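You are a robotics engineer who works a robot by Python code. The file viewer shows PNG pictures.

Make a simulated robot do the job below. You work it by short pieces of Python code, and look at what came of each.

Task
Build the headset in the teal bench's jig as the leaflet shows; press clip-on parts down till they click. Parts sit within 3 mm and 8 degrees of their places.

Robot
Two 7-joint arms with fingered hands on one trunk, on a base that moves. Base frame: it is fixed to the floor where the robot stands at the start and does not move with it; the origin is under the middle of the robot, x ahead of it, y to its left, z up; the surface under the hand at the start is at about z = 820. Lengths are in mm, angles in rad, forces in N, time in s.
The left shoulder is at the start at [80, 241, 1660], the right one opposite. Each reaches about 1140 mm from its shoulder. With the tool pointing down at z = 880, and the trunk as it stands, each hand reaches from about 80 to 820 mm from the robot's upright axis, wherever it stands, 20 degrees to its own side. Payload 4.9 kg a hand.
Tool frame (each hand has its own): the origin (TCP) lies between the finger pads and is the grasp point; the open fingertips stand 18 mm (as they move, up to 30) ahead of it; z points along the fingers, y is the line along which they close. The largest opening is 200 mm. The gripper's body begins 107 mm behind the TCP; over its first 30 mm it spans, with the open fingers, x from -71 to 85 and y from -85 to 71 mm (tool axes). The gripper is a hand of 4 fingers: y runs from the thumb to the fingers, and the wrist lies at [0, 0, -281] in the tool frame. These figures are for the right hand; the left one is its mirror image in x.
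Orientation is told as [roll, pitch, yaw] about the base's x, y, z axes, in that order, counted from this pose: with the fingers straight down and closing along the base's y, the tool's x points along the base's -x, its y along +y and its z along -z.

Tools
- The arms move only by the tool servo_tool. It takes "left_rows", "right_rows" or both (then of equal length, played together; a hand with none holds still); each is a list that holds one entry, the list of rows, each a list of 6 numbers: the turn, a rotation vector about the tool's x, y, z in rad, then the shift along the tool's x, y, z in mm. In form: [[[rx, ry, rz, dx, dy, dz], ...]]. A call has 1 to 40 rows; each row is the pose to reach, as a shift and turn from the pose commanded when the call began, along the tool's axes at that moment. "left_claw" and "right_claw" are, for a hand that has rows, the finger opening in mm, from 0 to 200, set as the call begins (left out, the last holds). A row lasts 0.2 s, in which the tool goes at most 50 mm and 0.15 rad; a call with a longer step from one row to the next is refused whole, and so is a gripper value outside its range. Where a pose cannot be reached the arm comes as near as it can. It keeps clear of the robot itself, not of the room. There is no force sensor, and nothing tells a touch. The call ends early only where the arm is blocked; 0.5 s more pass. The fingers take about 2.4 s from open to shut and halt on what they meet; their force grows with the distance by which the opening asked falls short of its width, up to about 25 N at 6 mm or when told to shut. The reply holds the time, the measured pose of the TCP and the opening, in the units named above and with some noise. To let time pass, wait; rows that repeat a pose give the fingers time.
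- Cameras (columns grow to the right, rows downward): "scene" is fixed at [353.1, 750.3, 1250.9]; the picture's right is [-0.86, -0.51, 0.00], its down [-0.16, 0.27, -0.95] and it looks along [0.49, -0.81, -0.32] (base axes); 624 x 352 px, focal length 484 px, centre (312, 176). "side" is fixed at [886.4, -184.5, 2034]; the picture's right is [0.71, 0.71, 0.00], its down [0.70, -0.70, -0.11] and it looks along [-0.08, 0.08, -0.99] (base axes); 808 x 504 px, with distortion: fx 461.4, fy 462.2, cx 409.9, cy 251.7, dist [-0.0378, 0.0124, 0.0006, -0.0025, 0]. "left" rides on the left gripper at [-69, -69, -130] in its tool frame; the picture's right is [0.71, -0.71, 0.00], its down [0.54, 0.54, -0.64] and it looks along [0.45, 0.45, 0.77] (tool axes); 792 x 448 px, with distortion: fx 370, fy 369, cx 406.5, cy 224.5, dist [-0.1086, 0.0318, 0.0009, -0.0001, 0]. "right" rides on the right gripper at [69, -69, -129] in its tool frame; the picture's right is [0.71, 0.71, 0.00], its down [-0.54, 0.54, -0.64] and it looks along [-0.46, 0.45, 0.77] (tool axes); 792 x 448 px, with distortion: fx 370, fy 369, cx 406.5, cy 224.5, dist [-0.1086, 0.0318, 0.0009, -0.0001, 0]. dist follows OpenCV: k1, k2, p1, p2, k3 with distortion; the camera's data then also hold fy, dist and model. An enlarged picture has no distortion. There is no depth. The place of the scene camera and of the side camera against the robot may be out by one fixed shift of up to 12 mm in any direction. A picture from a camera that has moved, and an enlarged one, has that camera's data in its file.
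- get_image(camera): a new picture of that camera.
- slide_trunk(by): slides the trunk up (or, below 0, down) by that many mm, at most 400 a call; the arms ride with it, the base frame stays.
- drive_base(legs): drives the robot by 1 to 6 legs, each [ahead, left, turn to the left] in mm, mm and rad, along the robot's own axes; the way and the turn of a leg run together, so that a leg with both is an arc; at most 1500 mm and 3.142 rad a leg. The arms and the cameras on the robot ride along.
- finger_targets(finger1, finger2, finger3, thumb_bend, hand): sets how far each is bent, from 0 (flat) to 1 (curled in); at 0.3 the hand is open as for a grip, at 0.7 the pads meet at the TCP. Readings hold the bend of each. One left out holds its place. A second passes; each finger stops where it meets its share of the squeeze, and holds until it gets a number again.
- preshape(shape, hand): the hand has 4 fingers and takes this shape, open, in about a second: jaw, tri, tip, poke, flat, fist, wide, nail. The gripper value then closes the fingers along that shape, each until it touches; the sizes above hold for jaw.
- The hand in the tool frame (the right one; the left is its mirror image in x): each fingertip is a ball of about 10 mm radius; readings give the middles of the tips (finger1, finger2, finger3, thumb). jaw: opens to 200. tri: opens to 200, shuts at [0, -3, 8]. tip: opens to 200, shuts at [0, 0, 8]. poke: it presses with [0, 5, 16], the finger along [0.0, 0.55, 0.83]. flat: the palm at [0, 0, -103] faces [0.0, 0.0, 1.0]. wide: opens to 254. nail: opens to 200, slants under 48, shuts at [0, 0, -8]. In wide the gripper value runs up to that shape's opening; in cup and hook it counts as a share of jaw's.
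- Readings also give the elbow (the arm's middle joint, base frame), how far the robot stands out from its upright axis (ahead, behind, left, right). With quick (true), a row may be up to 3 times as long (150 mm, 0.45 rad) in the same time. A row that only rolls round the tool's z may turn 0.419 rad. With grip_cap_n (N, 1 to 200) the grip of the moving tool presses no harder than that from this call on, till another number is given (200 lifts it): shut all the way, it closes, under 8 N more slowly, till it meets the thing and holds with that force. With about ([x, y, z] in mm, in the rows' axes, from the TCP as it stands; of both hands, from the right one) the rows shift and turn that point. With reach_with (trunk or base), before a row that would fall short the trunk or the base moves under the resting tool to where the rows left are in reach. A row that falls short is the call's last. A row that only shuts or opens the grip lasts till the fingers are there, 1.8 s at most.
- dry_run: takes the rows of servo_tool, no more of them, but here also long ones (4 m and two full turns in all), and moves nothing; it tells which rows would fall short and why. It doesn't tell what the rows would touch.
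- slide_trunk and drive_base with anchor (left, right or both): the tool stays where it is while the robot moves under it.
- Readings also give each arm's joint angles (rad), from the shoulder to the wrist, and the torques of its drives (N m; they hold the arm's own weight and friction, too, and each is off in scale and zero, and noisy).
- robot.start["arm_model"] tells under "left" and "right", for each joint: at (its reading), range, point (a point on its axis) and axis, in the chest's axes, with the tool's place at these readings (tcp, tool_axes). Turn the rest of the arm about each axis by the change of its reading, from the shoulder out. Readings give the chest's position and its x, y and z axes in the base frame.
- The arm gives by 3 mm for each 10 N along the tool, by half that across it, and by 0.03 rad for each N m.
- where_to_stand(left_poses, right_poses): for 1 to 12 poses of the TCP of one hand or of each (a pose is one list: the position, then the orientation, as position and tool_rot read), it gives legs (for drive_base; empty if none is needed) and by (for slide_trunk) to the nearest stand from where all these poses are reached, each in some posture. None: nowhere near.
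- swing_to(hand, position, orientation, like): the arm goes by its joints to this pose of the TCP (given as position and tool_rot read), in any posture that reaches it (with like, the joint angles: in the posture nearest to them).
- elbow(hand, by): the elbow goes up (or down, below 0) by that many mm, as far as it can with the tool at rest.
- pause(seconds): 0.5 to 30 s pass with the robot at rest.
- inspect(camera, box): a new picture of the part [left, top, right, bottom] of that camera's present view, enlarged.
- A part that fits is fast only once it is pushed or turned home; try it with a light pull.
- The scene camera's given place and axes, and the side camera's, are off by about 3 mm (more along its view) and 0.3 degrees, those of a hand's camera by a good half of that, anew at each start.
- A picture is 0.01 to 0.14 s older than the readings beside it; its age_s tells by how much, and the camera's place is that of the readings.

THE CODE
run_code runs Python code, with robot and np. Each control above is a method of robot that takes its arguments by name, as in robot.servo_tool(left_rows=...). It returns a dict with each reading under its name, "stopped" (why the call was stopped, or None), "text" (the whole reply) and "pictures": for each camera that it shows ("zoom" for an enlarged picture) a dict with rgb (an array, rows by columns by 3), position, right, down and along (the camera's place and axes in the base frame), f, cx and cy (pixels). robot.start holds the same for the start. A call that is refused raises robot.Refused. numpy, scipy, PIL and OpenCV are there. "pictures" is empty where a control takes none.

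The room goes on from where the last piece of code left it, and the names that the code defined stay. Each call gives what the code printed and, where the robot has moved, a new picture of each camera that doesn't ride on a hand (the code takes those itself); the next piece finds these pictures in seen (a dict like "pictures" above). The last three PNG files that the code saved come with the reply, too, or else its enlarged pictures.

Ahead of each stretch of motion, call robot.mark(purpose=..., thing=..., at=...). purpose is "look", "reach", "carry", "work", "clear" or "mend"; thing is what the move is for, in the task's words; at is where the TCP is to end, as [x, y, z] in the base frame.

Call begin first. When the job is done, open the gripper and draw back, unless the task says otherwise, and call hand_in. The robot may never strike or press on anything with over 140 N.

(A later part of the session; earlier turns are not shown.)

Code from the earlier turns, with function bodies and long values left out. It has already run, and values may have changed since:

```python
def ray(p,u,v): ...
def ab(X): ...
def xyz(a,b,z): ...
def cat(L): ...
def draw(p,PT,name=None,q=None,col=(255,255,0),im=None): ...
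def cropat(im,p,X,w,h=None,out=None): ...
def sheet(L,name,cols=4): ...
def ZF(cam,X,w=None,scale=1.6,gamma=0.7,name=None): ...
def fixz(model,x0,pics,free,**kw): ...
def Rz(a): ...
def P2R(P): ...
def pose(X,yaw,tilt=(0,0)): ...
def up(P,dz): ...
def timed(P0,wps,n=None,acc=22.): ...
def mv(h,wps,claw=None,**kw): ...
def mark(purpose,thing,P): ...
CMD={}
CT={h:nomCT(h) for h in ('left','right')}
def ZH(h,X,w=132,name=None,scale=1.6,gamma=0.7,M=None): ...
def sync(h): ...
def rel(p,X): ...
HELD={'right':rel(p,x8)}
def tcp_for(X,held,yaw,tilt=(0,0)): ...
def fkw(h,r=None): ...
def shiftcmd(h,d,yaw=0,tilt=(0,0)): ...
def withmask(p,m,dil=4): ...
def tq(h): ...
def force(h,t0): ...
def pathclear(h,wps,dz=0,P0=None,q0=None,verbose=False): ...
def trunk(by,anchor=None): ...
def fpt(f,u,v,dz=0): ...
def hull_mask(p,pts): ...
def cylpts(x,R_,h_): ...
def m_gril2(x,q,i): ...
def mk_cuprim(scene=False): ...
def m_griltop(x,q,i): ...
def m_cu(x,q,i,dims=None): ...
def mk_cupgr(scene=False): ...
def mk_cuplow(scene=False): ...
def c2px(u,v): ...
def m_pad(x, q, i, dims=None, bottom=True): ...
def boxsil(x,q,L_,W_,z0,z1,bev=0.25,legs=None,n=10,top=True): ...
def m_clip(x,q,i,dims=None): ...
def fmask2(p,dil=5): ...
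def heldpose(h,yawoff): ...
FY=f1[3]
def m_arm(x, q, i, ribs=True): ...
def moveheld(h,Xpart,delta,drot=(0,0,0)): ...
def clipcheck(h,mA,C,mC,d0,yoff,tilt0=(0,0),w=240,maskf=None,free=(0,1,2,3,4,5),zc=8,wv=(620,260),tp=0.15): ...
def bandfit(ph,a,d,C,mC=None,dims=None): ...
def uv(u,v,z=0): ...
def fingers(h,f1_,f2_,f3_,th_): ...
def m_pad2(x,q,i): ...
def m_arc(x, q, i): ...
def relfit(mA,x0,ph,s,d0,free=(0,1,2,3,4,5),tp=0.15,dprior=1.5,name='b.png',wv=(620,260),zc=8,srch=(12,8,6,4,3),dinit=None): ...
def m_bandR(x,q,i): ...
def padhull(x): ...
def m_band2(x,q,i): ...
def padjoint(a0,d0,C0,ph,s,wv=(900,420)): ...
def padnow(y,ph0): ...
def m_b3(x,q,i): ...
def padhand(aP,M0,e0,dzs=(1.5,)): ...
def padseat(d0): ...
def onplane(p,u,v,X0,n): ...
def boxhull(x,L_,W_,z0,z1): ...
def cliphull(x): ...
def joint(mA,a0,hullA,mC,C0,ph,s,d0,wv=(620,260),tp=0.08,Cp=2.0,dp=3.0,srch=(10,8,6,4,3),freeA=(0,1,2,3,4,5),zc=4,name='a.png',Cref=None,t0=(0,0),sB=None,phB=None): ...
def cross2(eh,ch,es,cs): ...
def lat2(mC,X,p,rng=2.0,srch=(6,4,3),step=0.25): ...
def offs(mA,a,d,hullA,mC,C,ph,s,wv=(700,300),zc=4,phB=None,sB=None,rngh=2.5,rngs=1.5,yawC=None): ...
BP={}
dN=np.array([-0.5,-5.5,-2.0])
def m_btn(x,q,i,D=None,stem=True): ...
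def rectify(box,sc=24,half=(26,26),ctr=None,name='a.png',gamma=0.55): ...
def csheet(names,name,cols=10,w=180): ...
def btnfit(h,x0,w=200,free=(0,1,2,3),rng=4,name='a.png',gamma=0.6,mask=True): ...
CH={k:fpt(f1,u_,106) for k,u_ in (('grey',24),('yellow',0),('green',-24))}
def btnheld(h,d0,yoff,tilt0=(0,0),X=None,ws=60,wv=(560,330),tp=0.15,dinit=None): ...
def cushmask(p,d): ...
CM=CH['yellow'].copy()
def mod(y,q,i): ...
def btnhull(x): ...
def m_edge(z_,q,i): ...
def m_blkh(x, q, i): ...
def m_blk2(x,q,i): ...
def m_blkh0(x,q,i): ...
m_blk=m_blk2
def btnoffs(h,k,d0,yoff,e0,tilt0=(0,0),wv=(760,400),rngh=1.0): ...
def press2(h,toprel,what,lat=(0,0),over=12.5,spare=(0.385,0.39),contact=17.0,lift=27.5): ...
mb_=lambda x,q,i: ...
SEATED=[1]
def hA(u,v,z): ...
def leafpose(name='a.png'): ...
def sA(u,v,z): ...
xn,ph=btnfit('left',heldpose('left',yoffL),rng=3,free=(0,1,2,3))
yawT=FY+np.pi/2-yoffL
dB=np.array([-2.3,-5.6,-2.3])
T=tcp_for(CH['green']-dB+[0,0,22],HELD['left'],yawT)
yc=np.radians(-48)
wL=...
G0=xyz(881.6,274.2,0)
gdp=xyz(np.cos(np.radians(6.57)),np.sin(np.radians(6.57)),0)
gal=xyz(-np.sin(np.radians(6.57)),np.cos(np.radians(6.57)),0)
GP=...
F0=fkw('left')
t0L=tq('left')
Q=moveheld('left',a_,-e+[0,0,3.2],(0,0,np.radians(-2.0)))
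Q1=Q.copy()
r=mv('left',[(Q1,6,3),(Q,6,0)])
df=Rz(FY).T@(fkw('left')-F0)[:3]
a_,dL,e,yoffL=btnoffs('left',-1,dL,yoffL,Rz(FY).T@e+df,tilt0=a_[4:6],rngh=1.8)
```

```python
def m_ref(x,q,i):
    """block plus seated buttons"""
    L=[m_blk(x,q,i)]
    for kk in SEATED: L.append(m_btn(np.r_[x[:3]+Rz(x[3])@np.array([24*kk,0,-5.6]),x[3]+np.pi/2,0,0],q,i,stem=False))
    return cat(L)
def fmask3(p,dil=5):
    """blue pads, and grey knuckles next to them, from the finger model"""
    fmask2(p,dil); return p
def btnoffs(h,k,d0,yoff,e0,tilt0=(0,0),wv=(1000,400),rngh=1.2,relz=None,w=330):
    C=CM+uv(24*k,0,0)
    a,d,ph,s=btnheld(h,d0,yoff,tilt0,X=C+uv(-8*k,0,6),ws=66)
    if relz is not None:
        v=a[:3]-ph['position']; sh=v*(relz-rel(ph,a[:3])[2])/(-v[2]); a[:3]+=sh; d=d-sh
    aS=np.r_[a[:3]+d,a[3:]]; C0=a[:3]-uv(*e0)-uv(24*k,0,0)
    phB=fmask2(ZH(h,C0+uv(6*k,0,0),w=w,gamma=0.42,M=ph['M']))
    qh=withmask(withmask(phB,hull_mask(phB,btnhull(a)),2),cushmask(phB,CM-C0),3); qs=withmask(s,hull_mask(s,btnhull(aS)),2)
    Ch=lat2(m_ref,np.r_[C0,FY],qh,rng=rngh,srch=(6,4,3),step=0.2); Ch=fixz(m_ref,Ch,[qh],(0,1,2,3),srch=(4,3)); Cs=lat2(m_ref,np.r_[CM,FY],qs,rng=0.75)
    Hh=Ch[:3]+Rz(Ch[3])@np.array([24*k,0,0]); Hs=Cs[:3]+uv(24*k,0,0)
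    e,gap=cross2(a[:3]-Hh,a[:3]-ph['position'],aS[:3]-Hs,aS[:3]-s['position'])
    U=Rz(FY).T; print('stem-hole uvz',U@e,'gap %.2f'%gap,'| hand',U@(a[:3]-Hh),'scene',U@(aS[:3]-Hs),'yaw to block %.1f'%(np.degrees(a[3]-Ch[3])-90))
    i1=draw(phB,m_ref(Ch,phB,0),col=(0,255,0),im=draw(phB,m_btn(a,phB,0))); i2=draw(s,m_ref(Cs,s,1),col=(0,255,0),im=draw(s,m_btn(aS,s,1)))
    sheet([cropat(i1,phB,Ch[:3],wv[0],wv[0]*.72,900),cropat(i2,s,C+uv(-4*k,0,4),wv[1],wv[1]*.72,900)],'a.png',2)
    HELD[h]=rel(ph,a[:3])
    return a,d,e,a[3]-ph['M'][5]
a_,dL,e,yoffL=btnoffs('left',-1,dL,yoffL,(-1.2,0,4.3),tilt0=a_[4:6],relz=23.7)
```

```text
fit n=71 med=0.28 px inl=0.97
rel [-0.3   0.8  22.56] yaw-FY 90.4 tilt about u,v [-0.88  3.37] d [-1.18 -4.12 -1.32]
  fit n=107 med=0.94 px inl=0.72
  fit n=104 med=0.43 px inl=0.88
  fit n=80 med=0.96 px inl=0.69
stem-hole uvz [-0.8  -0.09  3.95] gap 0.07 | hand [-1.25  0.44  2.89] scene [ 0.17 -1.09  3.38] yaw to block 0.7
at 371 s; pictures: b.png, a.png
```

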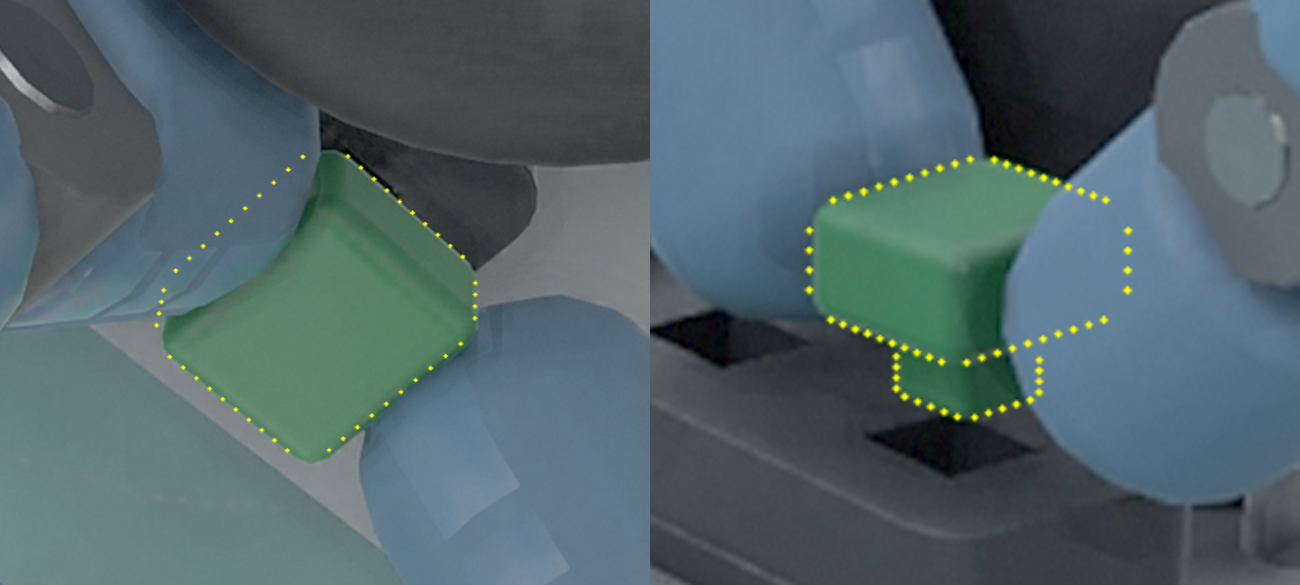

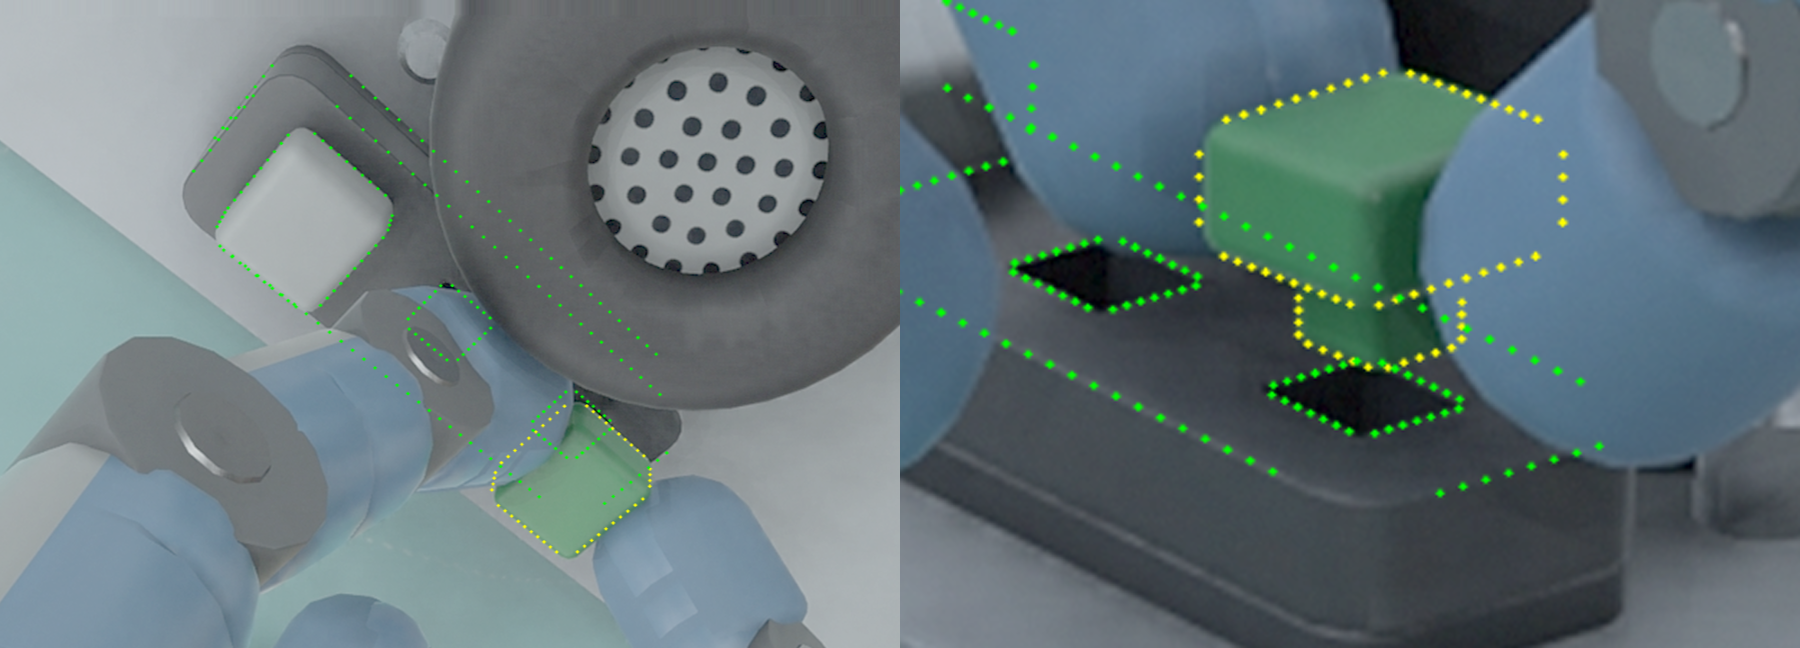

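```python
F0=fkw('left'); t0L=tq('left')
r=mv('left',[(shiftcmd('left',uv(0.7,0.1,-3.0)),2,0)])
df=Rz(FY).T@(fkw('left')-F0)[:3]; print('fk',df,force('left',t0L),r['left_fingertips'])
a_,dL,e,yoffL=btnoffs('left',-1,dL,yoffL,Rz(FY).T@e+df*0.5+np.array([0.35,0.05,-1.5]),tilt0=a_[4:6],relz=23.7,rngh=1.6)
```

```text
t372.2 left abz [687.92 163.65 862.7 ] yaw -26.2 err [-2.13 -0.41  0.62] [-3. -1.  3.] w 110.1 q [-0.77 -0.26  0.21  1.98  0.05 -1.72  2.31] chest z 1565.0
   fk-true [-10.72  -2.75  -2.74]  read-true [-6.74 -3.87 -4.27]
fk [ 1.41 -0.53 -3.48] (np.float64(-0.9392924893101503), array([ 0.93, -2.33, -2.5 ])) [[-16.7, -0.2, 10.9], [-0.1, 46.9, 8.6], [17.5, -0.2, 9.8], [-0.3, -123.4, 2.6]]
  fit n=65 med=0.36 px inl=0.86
rel [ 0.29  1.17 22.98] yaw-FY 90.2 tilt about u,v [-0.01  2.87] d [-0.48 -3.92 -0.65]
  fit n=93 med=0.59 px inl=0.74
  fit n=92 med=0.44 px inl=0.85
  fit n=58 med=0.76 px inl=0.74
stem-hole uvz [ 0.62 -0.    0.81] gap 0.23 | hand [-0.04  0.85 -0.83] scene [ 1.44 -0.96  0.29] yaw to block -0.1
at 372 s; pictures: scene, side, b.png, a.png
```

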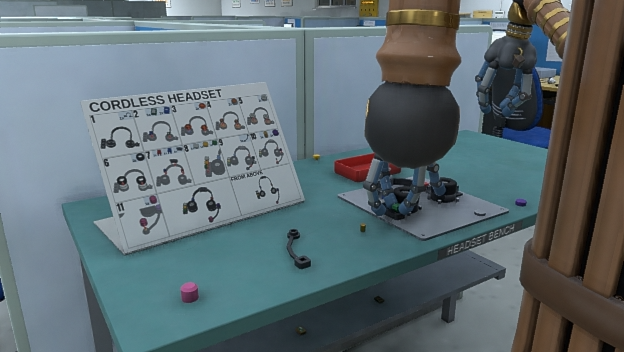

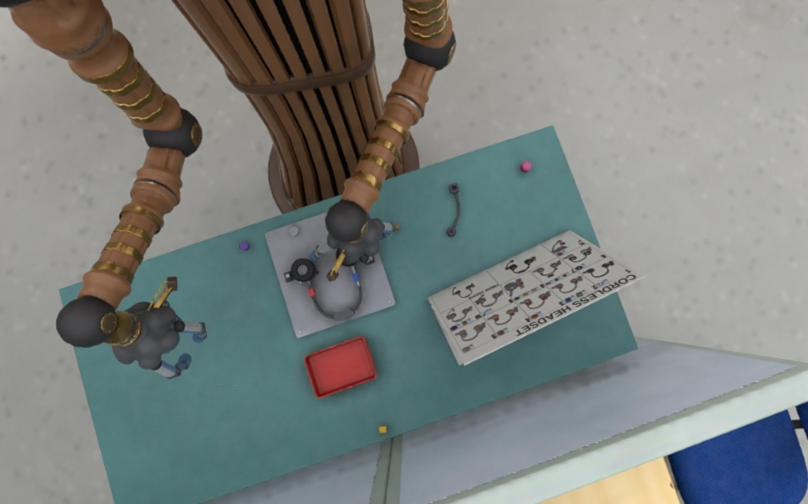

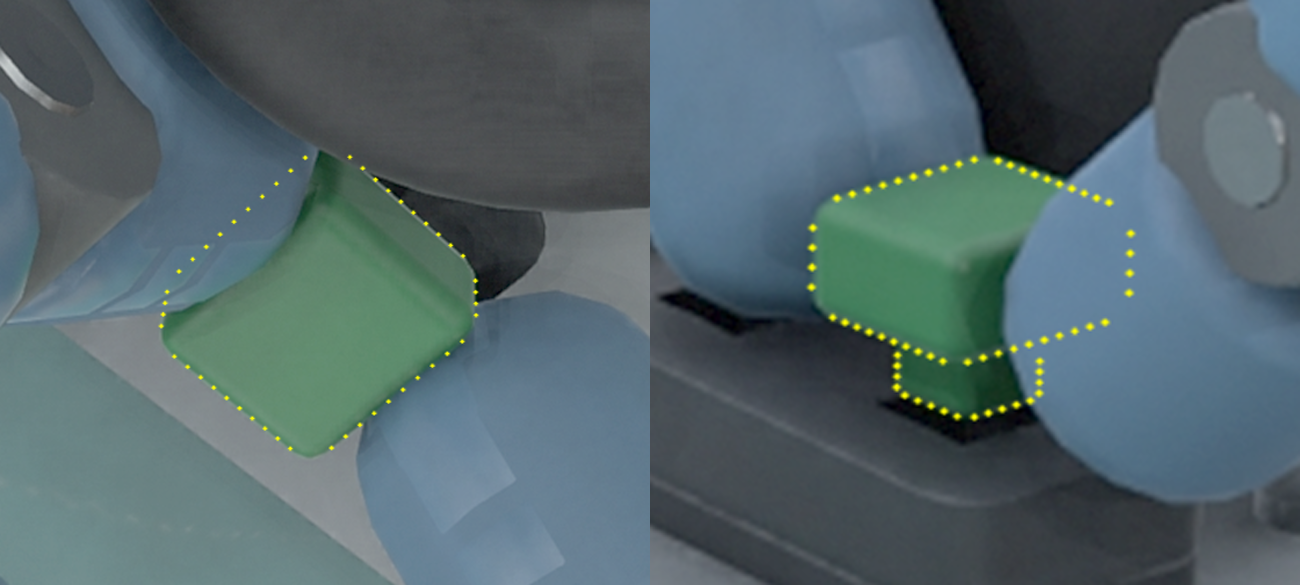

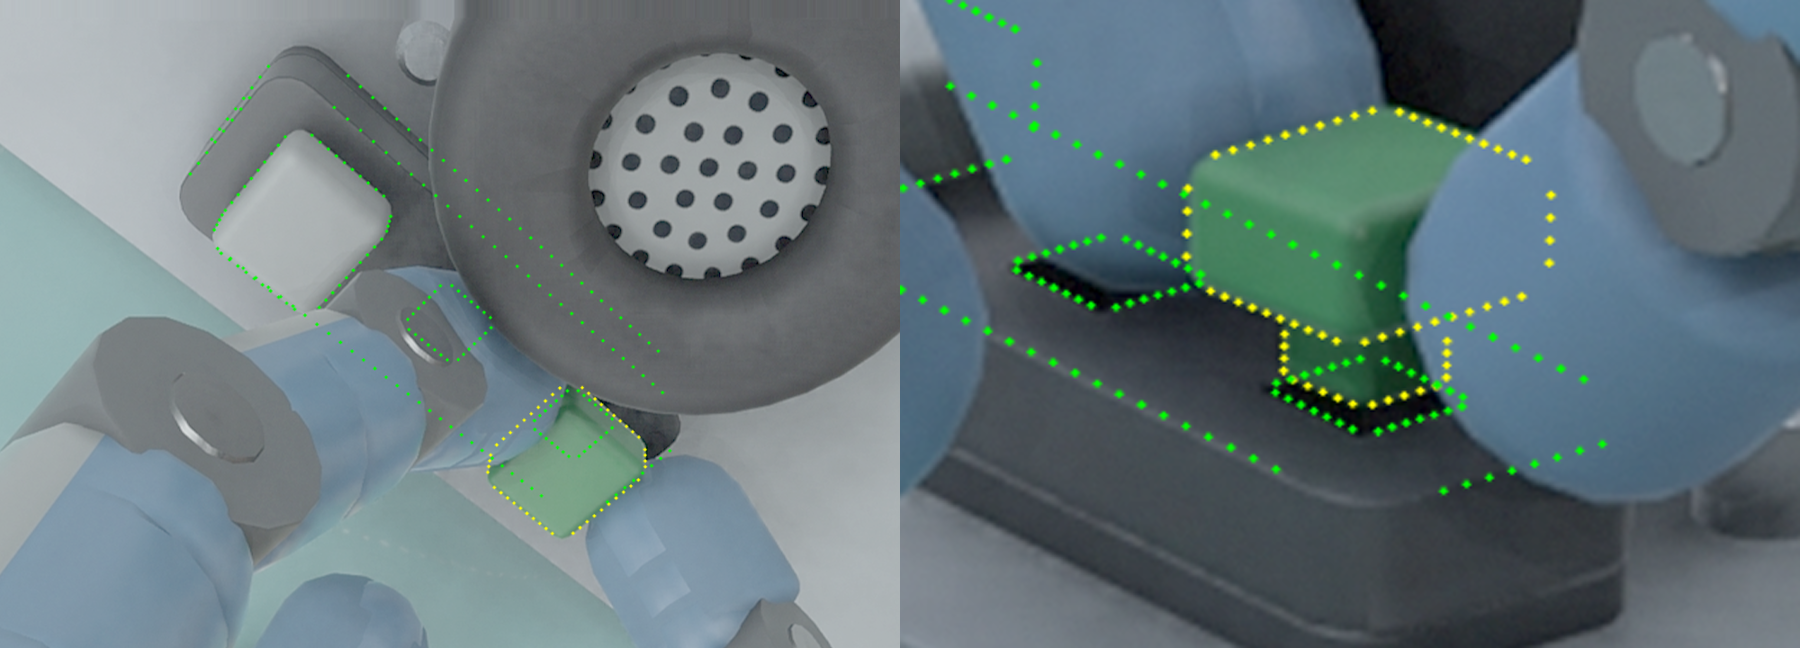

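```python
F0=fkw('left'); t0L=tq('left')
r=mv('left',[(shiftcmd('left',uv(-0.3,0.1,-2.2)),1.5,0)])
df=Rz(FY).T@(fkw('left')-F0)[:3]; print('fk',df,force('left',t0L),r['left_fingertips'])
sN0=ZF('scene',CM+uv(-12,0,4),w=44,gamma=0.5,name='b.png')
```

```text
t373.1 left abz [689.17 163.15 860.7 ] yaw -26.2 err [-1.01 -1.63  0.82] [-3. -1.  3.] w 109.0 q [-0.77 -0.26  0.21  1.97  0.05 -1.71  2.32] chest z 1565.0
   fk-true [-10.63  -2.18  -2.02]  read-true [-5.18 -4.46 -4.07]
fk [-0.19  0.66 -1.48] (np.float64(-0.6978552111494281), array([-1.33,  1.38,  0.37])) [[-14.7, -0.2, 10.5], [-0.1, 46.9, 8.6], [17.5, -0.2, 9.8], [-0.3, -123.4, 2.6]]
at 373 s; pictures: scene, side, b.png
```

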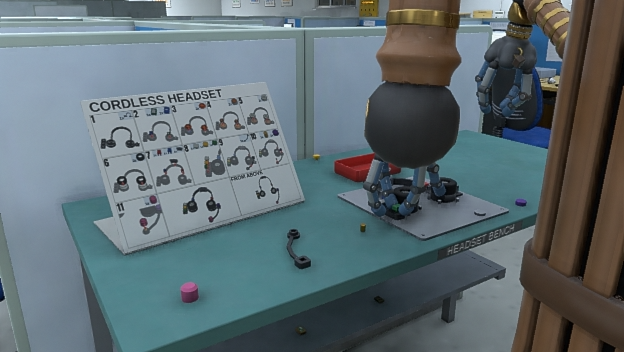

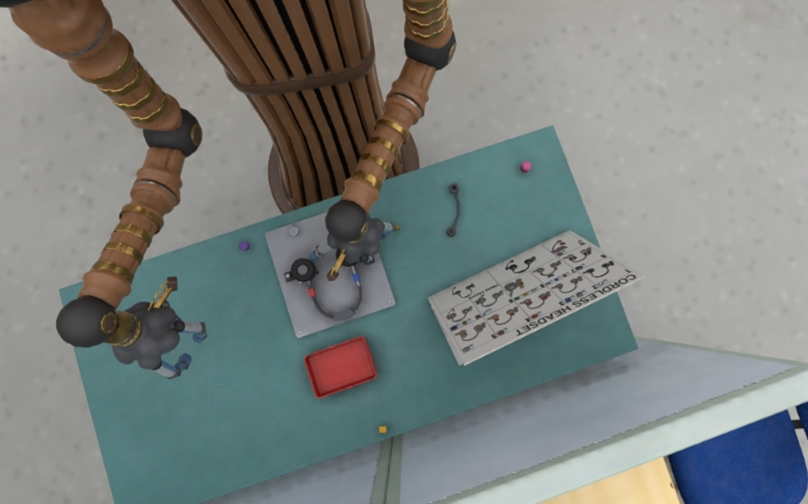

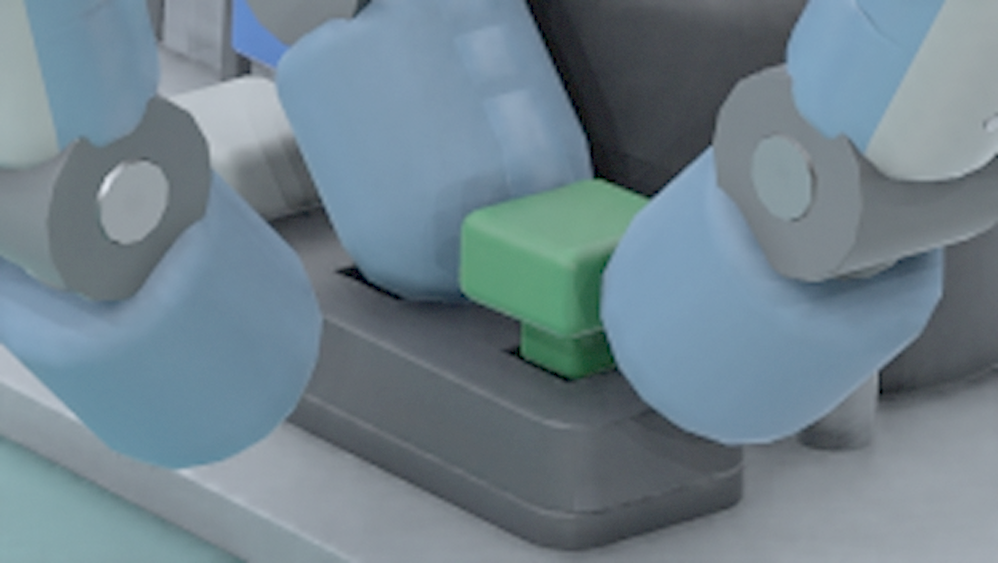

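```python
mark('clear','green button',CMD['left'])
r=fingers('left',0.65,0.55,0.63,0.27)
sN0=ZF('scene',CM+uv(-12,0,4),w=44,gamma=0.5,name='b.png')
HELD['left']=np.array([0.3,1.0,27.0])
x0=heldpose('left',yoffL); xn,ph=btnfit('left',x0,rng=3,w=240,gamma=0.5)
```

```text
t374.4 [[-16.8, -0.5, 10.6], [-0.1, 46.9, 8.6], [25.4, 0.2, 10.5], [-0.3, -123.4, 2.6]] [0.66, 0.55, 0.63, 0.31]
  fit n=34 med=0.31 px inl=0.65
rel [ 0.92  1.55 27.32] yaw rel 86.4 x [ 689.79 -157.67  833.48] tilt [0. 0.]
at 374 s; pictures: scene, side, b.png, a.png
```

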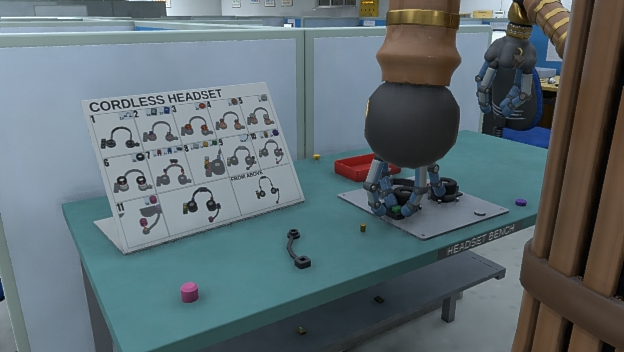

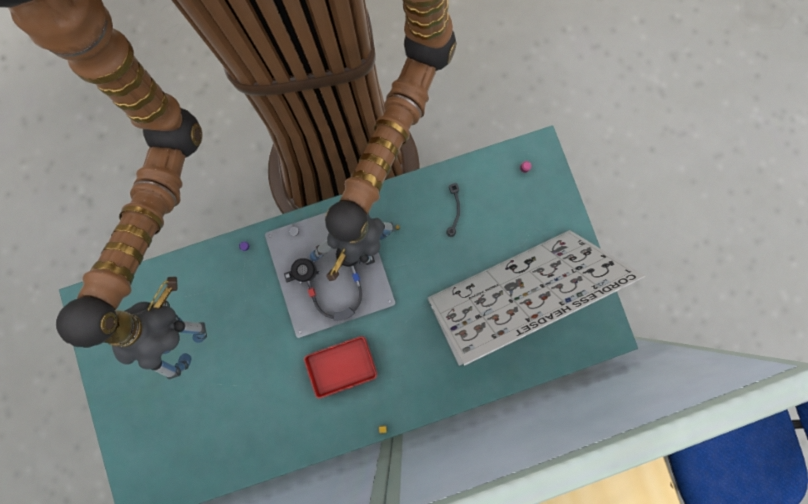

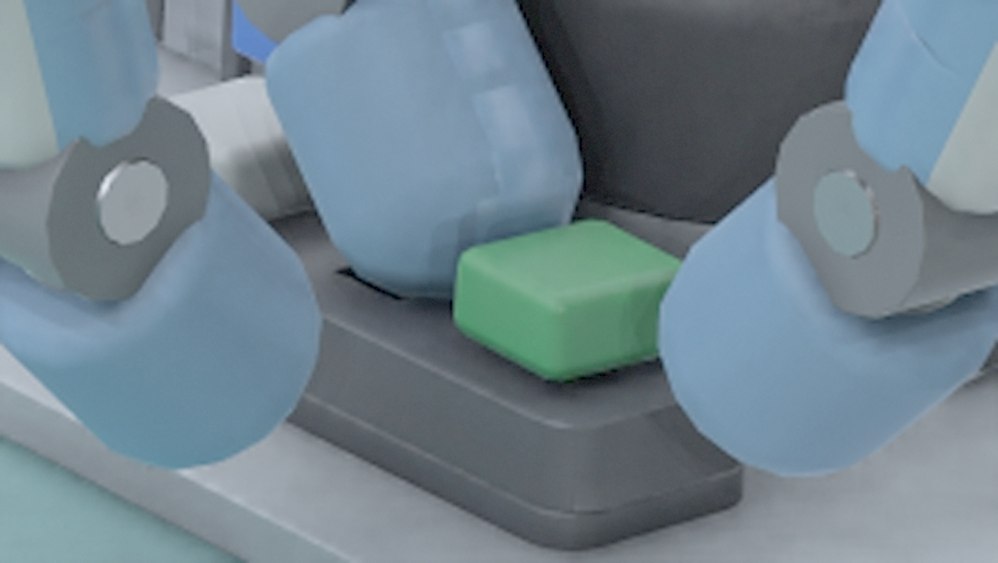

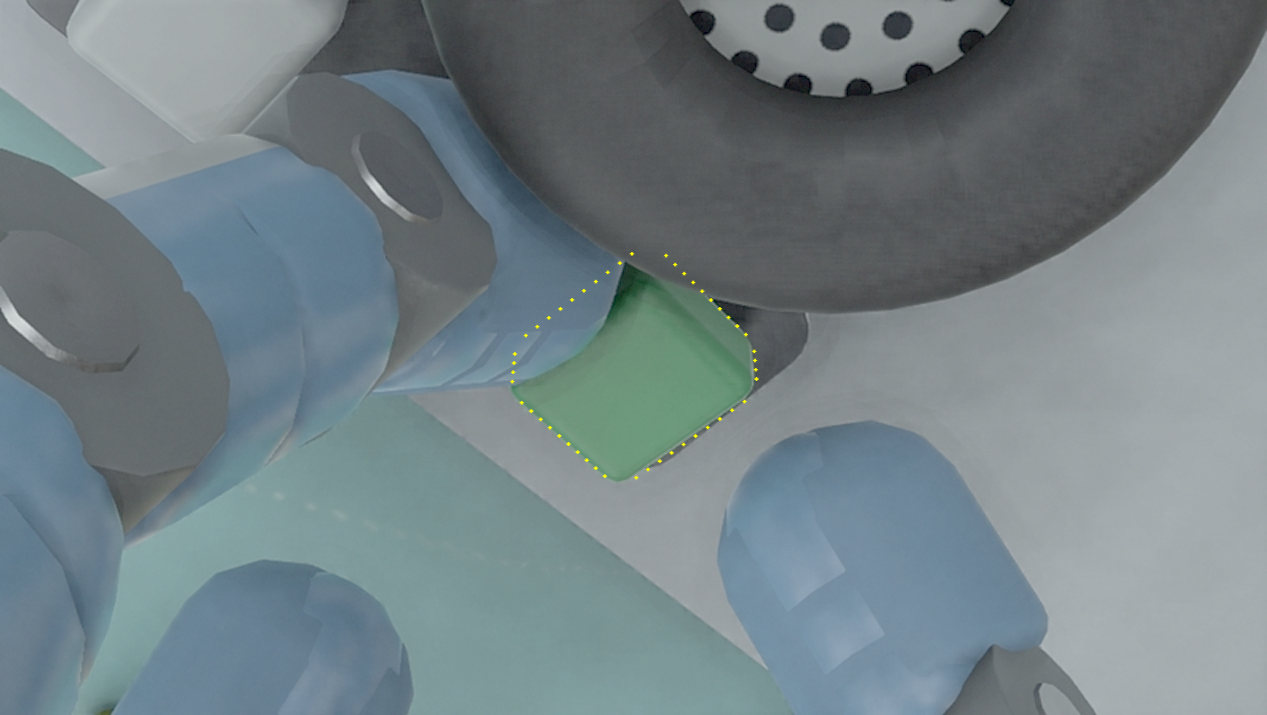

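```python
t0L=press2('left',12.4,'green button',lat=(0.8,1.2),spare=(0.55,0.27))
sN1=ZF('scene',CM+uv(-12,0,4),w=44,gamma=0.5,name='b.png')
```

```text
t375.3 left abz [686.41 165.8  876.8 ] yaw -26.2 err [-2.12  0.54  1.82] [-3. -1.  3.] w 109.3 q [-0.77 -0.26  0.2   2.01  0.05 -1.75  2.31] chest z 1565.0
   fk-true [-12.07  -1.95  -2.09]  read-true [-7.15 -3.01 -3.07]
t376.5 [[-4.8, 0.0, 4.7], [-0.1, 46.9, 8.6], [10.3, -0.5, 5.7], [-0.1, -121.8, 3.9]] [0.72, 0.55, 0.7, 0.3]
t377.8 left abz [688.05 164.05 862.4 ] yaw -26.2 err [-1.42 -1.76 10.42] [-3.  0.  2.] w 107.4 q [-0.76 -0.26  0.2   1.97  0.05 -1.72  2.31] chest z 1565.1
   fk-true [-10.04  -3.69   6.6 ]  read-true [-5.5  -4.76  5.53]
fk [  1.92  -1.82 -14.28] (np.float64(-21.65033860161568), array([  5.82,  -6.11, -26.37])) [[-4.2, 2.1, 2.7], [-0.1, 46.9, 8.6], [9.7, 0.2, 5.3], [-0.1, -121.8, 3.9]]
at 378 s; pictures: scene, side, b.png
```

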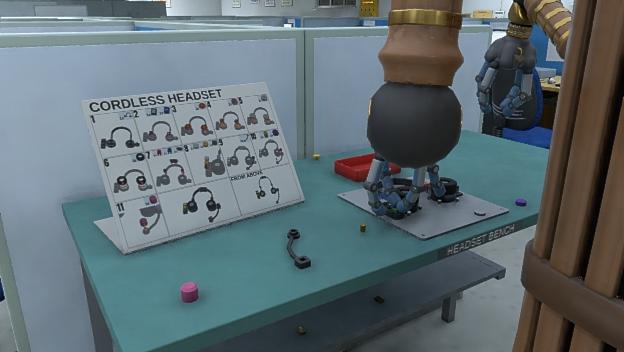

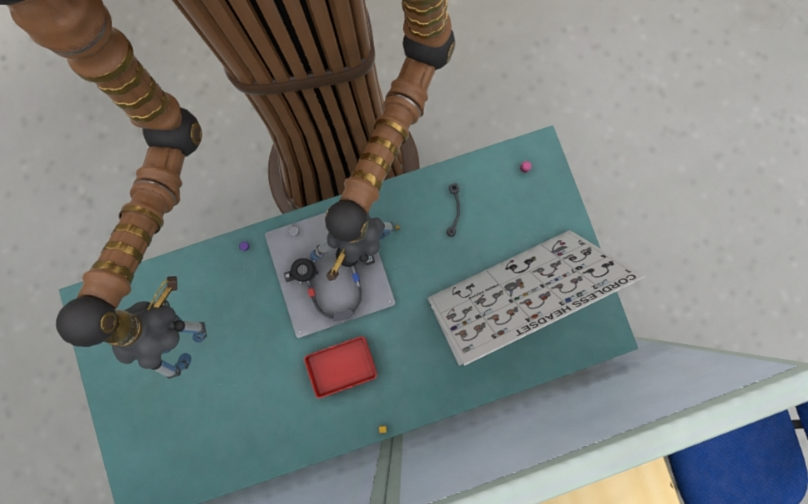

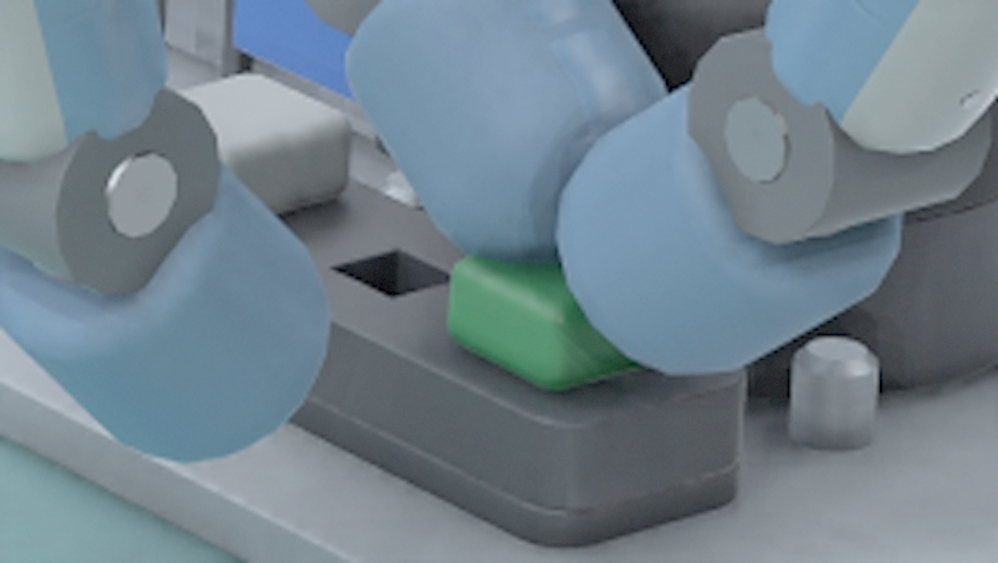

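```python
zs_=ZF('side',xyz(1215,80,900),w=110,gamma=0.7,name='a.png')
zc_=ZF('scene',xyz(1215,80,870),w=90,gamma=0.7,name='b.png')
```

```text
at 378 s; pictures: a.png, b.png
```

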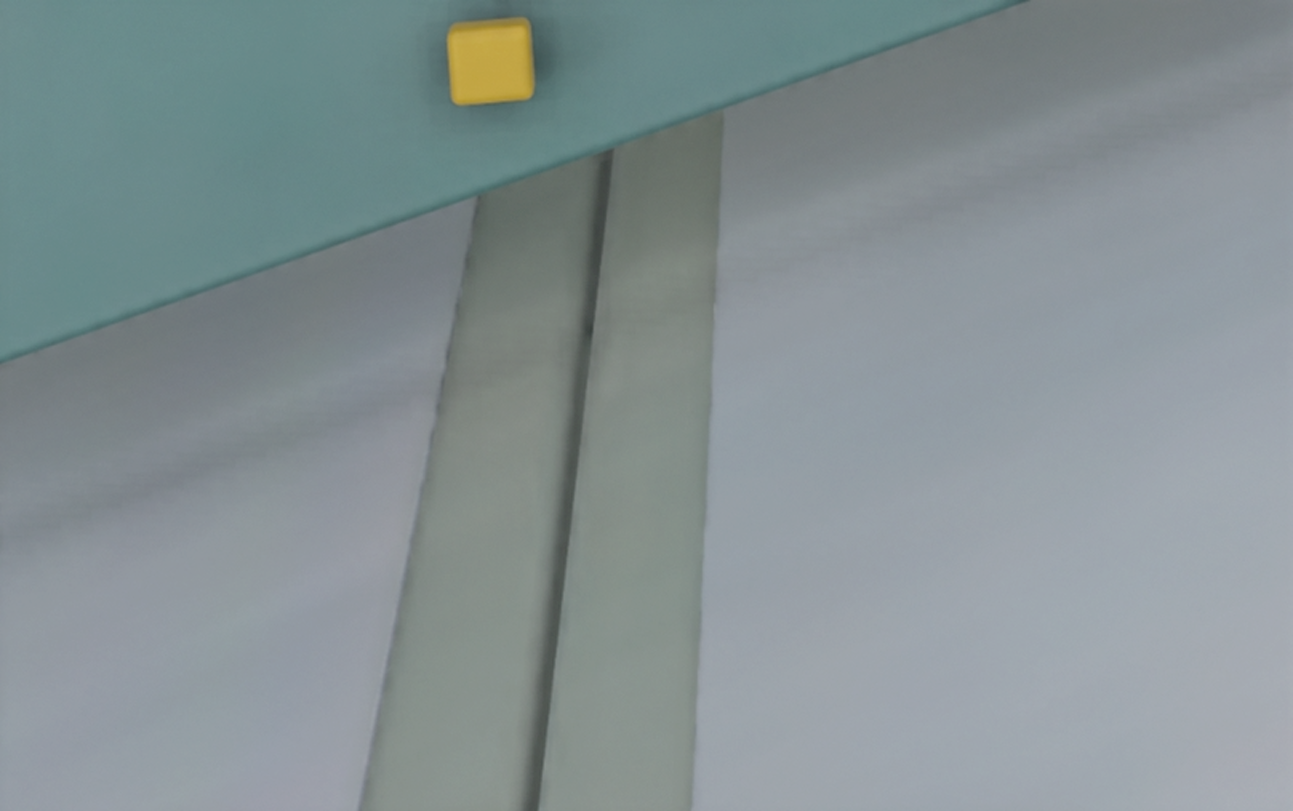

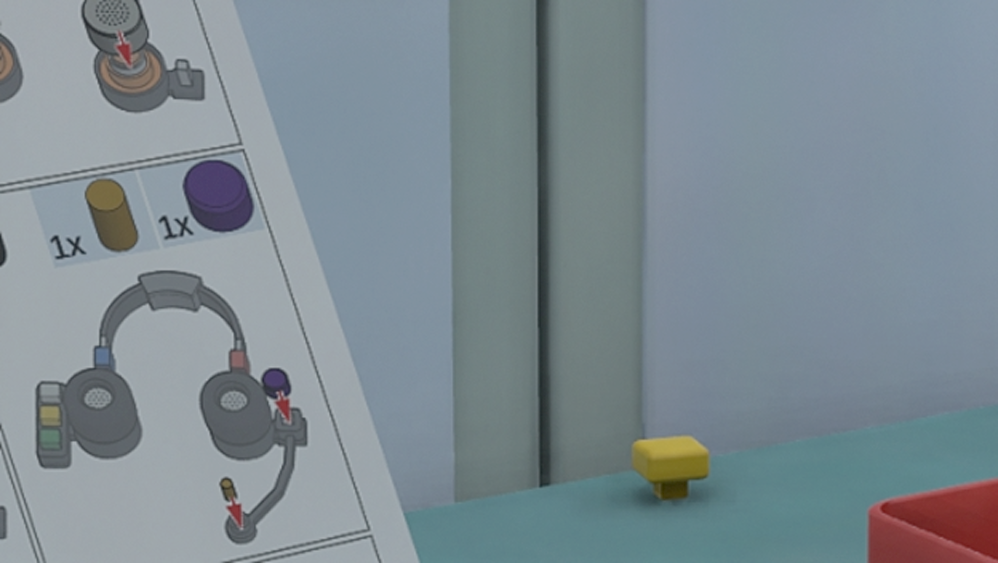

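```python
def vline(pts_side,pts_scene):
    A=[];b=[]
    for p,pts in ((zs_,pts_side),(zc_,pts_scene)):
        for u_,v_ in pts:
            o,d=ray(p,u_,v_); n=np.array([-d[1],d[0]]); n/=np.linalg.norm(n); A.append(n); b.append(n@o[:2])
    X=np.linalg.lstsq(np.array(A),np.array(b),rcond=None)[0]; return ab(np.r_[X,0])[:2],np.array(A)@X-b
print('right edge',vline([(478,200),(363,805)],[(646,5),(641,430)]))
print('seam',vline([(608,155),(534,805)],[(543,5),(545,480)]))
print('left edge',vline([(723,115),(692,805)],[(449,5),(455,495)]))
```

```text
right edge (array([1216.59,   30.9 ]), array([ 0.48, -0.45,  0.6 , -0.63]))
seam (array([1217.86,   63.16]), array([ 0.44, -0.43,  0.03, -0.04]))
left edge (array([1221.97,   90.61]), array([ 0.28, -0.27, -0.13,  0.13]))
at 378 s; pictures: none, as the robot has not moved
```

```python
SEATED=[1,-1]; OPEN=[0]
sync('left'); CMD['left'][2]-=9.5
dN=np.array([-1.3,-5.3,-2.2])
Xy=BP['yellow'][:3]-dN; Xy[2]=820.7; yy=BP['yellow'][3]-np.pi
print(np.degrees(yy))
ytool=P2R(pose(Xy,yy))[:,1]; xtool=P2R(pose(Xy,yy))[:,0]
tl=np.cross([0,0,-1.],ytool)*np.radians(6.5)
PY=pose(Xy,yy,tuple(tl[:2])); print(ab(P2R(PY)[:,2]))
PY[:3]=Xy+[0,0,12]-P2R(PY)@np.array([0,3.0,9.8])
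TD=125.0
HY=up(PY,TD); HY[:3]+=xyz(-13,2,0)
U1=up(CMD['left'],55)
wL=[(U1,20,25),(pose(xyz(930,110,945),np.radians(-85),tuple(tl[:2]*0.5)),45,70),(HY,35,0)]
q=pathclear('left',wL); print(ab(PY[:3]),ab(HY[:3]))
q=pathclear('left',[(PY,10,0)],dz=-TD,P0=up(HY,-TD),q0=q)
```

```text
-130.4073910594819
[ 0.11 -0.03 -0.99]
19 rows {'fore': 180, 'wrist': 189, 'neck': 141, 'hand': 75, 'cam': 232, 'wall_hand': 15, 'wall_cam': 157, '-err': -0.0} q [-0.31  0.79  0.15  0.81 -0.12 -1.48  0.12]
[1151.58   67.43  842.1 ] [1138.58   69.43  967.1 ]
2 rows {'fore': 122, 'wrist': 180, 'neck': 176, 'hand': 166, 'cam': 240, 'wall_hand': 2, 'wall_cam': 144, '-err': -0.0} q [-0.3   0.84  0.15  0.71 -0.12 -1.43  0.12]
at 378 s; pictures: none, as the robot has not moved
```

```python
TD=100.0
HY=up(PY,TD); HY[:3]+=xyz(-11,2,0)
mark('clear','green button',U1)
r=mv('left',[(up(CMD['left'],48),20,0)])
mark('reach','yellow button',PY)
wL=[(pose(xyz(930,110,930),np.radians(-85),tuple(tl[:2]*0.5)),42,70),(HY,30,0)]
r=mv('left',wL,28); print(r['left_fingertips'])
r=trunk(-74.0)
xy,ph=btnfit('left',np.r_[Xy,BP['yellow'][3],0,0],rng=6)
s=ZF('scene',BP['yellow'][:3]+[0,0,50],w=100,gamma=0.6,name='b.png')
```

```text
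t378.9 left abz [688.24 166.6  900.8 ] yaw -26.2 err [ 1.3  2.2 -0.1] [-4. -1. -0.] w 107.3 q [-0.75 -0.25  0.19  2.07  0.05 -1.81  2.31] chest z 1565.6
   fk-true [-9.69 -1.52 -1.54]  read-true [-5.31 -2.21 -4.07]
t383.2 left abz [1142.11   70.74  938.9 ] yaw -130.3 err [ 1.96  0.5  -3.2 ] [1. 5. 1.] w 27.8 q [-0.33  0.77  0.2   0.78 -0.15 -1.43  0.1 ] chest z 1565.7
   fk-true [-8.63 -3.61 -3.07]  read-true [-3.97 -3.45 -7.17]
[[-23.9, 0.2, 7.9], [0.5, 22.4, 8.3], [23.9, 0.0, 8.8], [0.4, -23.9, 7.6]]
t384.7 left abz [1141.39   70.83  865.9 ] yaw -130.2 err [ 1.36  0.9  -2.2 ] [1. 4. 3.] w 27.8 q [-0.34  0.77  0.22  0.78 -0.16 -1.42  0.1 ] chest z 1493.2
t384.7 right abz [ 798.44 -271.39  936.9 ] yaw -116.4 err [-2.02 -0.55  0.9 ] [-2.  0. -6.] w 49.3 q [ 0.27  0.02 -0.02  2.06  0.09 -1.89 -0.38] chest z 1493.2
[-509.0, 331.0]
  fit n=32 med=0.12 px inl=1.00
rel [-0.62  8.84 45.86] yaw rel -0.3 x [1064.4  -452.47  821.29] tilt [0. 0.]
at 385 s; pictures: scene, side, a.png, b.png
```

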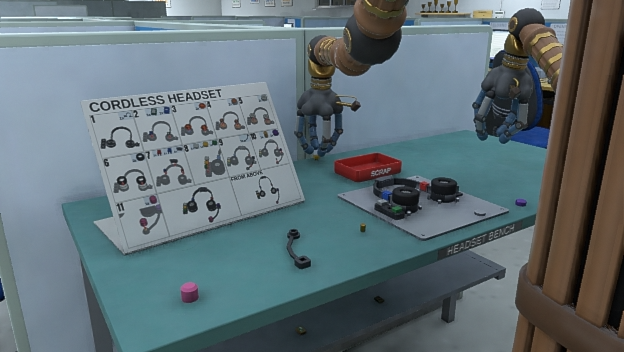

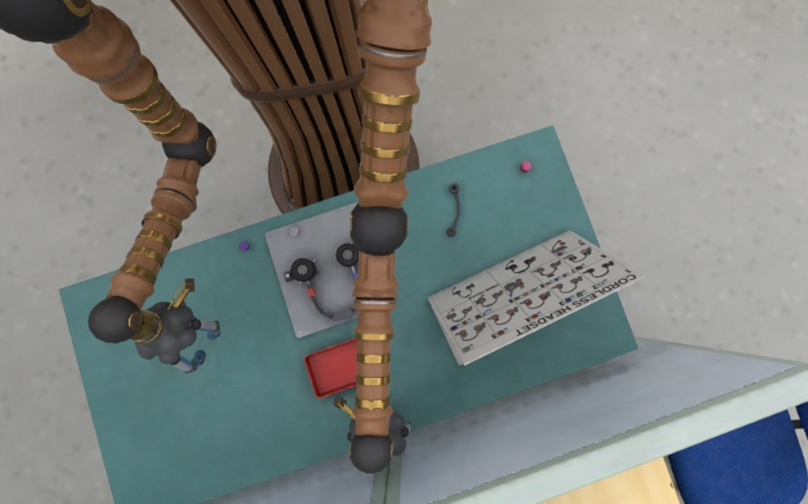

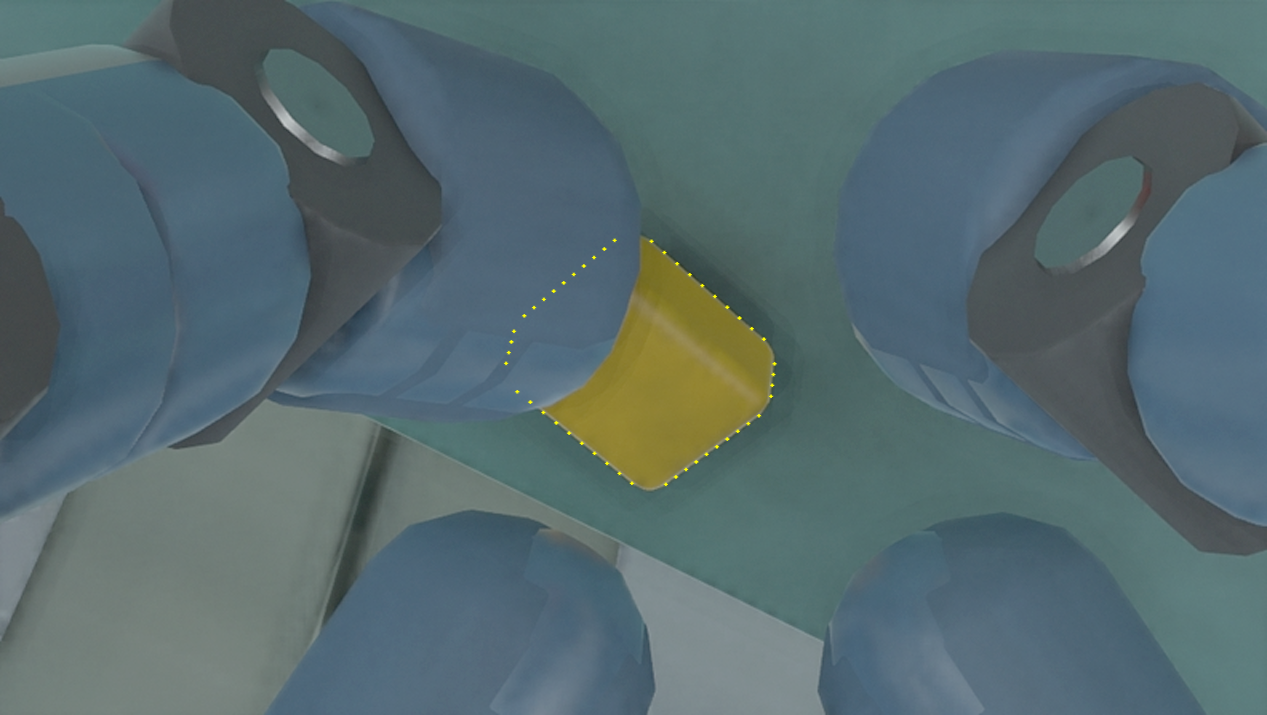

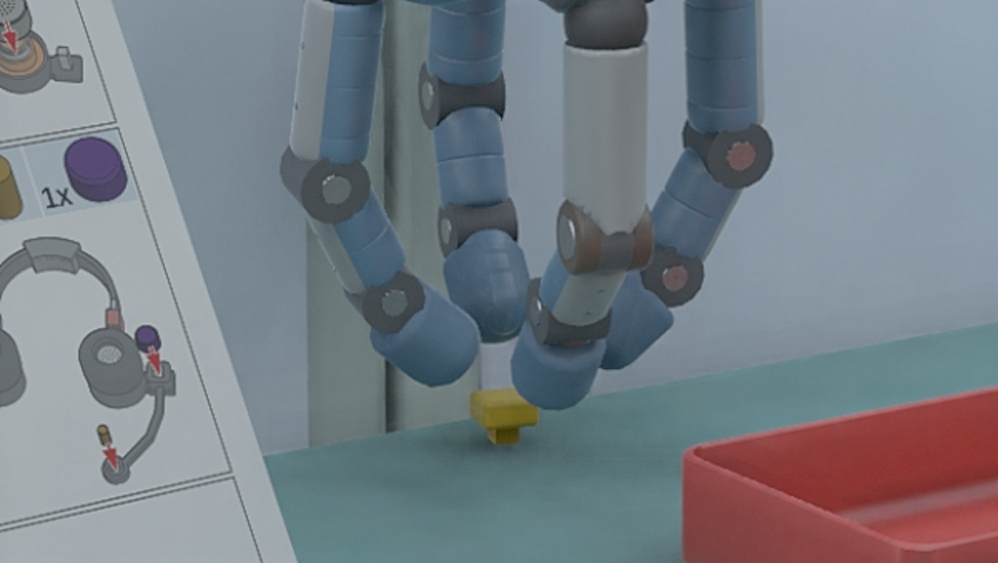

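```python
M=ph['M']; Rm=P2R(M); dY=BP['yellow'][:3]-xy[:3]; print('d',dY)
for nm,(u_,v_) in dict(pip3=(336,190),dip3=(395,302),pip1=(741,155),dip1=(674,278),pip1_out=(773,155),prox1_top=(763,5)).items():
    X=onplane(s,u_,v_,M[:3]+dY+Rm@np.array([0,-11.5,0]),Rm[:,1]); print(nm,Rm.T@(X-dY-M[:3]))
for nm,(u_,v_) in dict(pip2=(428,98),dip2=(447,236)).items():
    X=onplane(s,u_,v_,M[:3]+dY+Rm@np.array([11.5,0,0]),Rm[:,0]); print(nm,Rm.T@(X-dY-M[:3]),ab(X))
print(ab(M[:3]+dY))
zs2=ZF('side',xyz(1190,60,930),w=70,gamma=0.6,name='a.png')
```

```text
d [-0.67 -6.05 -2.52]
pip3 [ 60.98 -11.5  -46.69]
dip3 [ 42.1 -11.5 -10.5]
pip1 [-64.2  -11.5  -47.15]
dip1 [-45.08 -11.5  -10.1 ]
pip1_out [-74.44 -11.5  -46.32]
prox1_top [-68.25 -11.5  -92.99]
pip2 [ 11.5   53.96 -48.91] [1193.12   64.8   917.89]
dip2 [ 11.5   32.21 -12.47] [1176.     68.95  879.29]
[1143.48   65.11  863.38]
at 385 s; pictures: a.png
```

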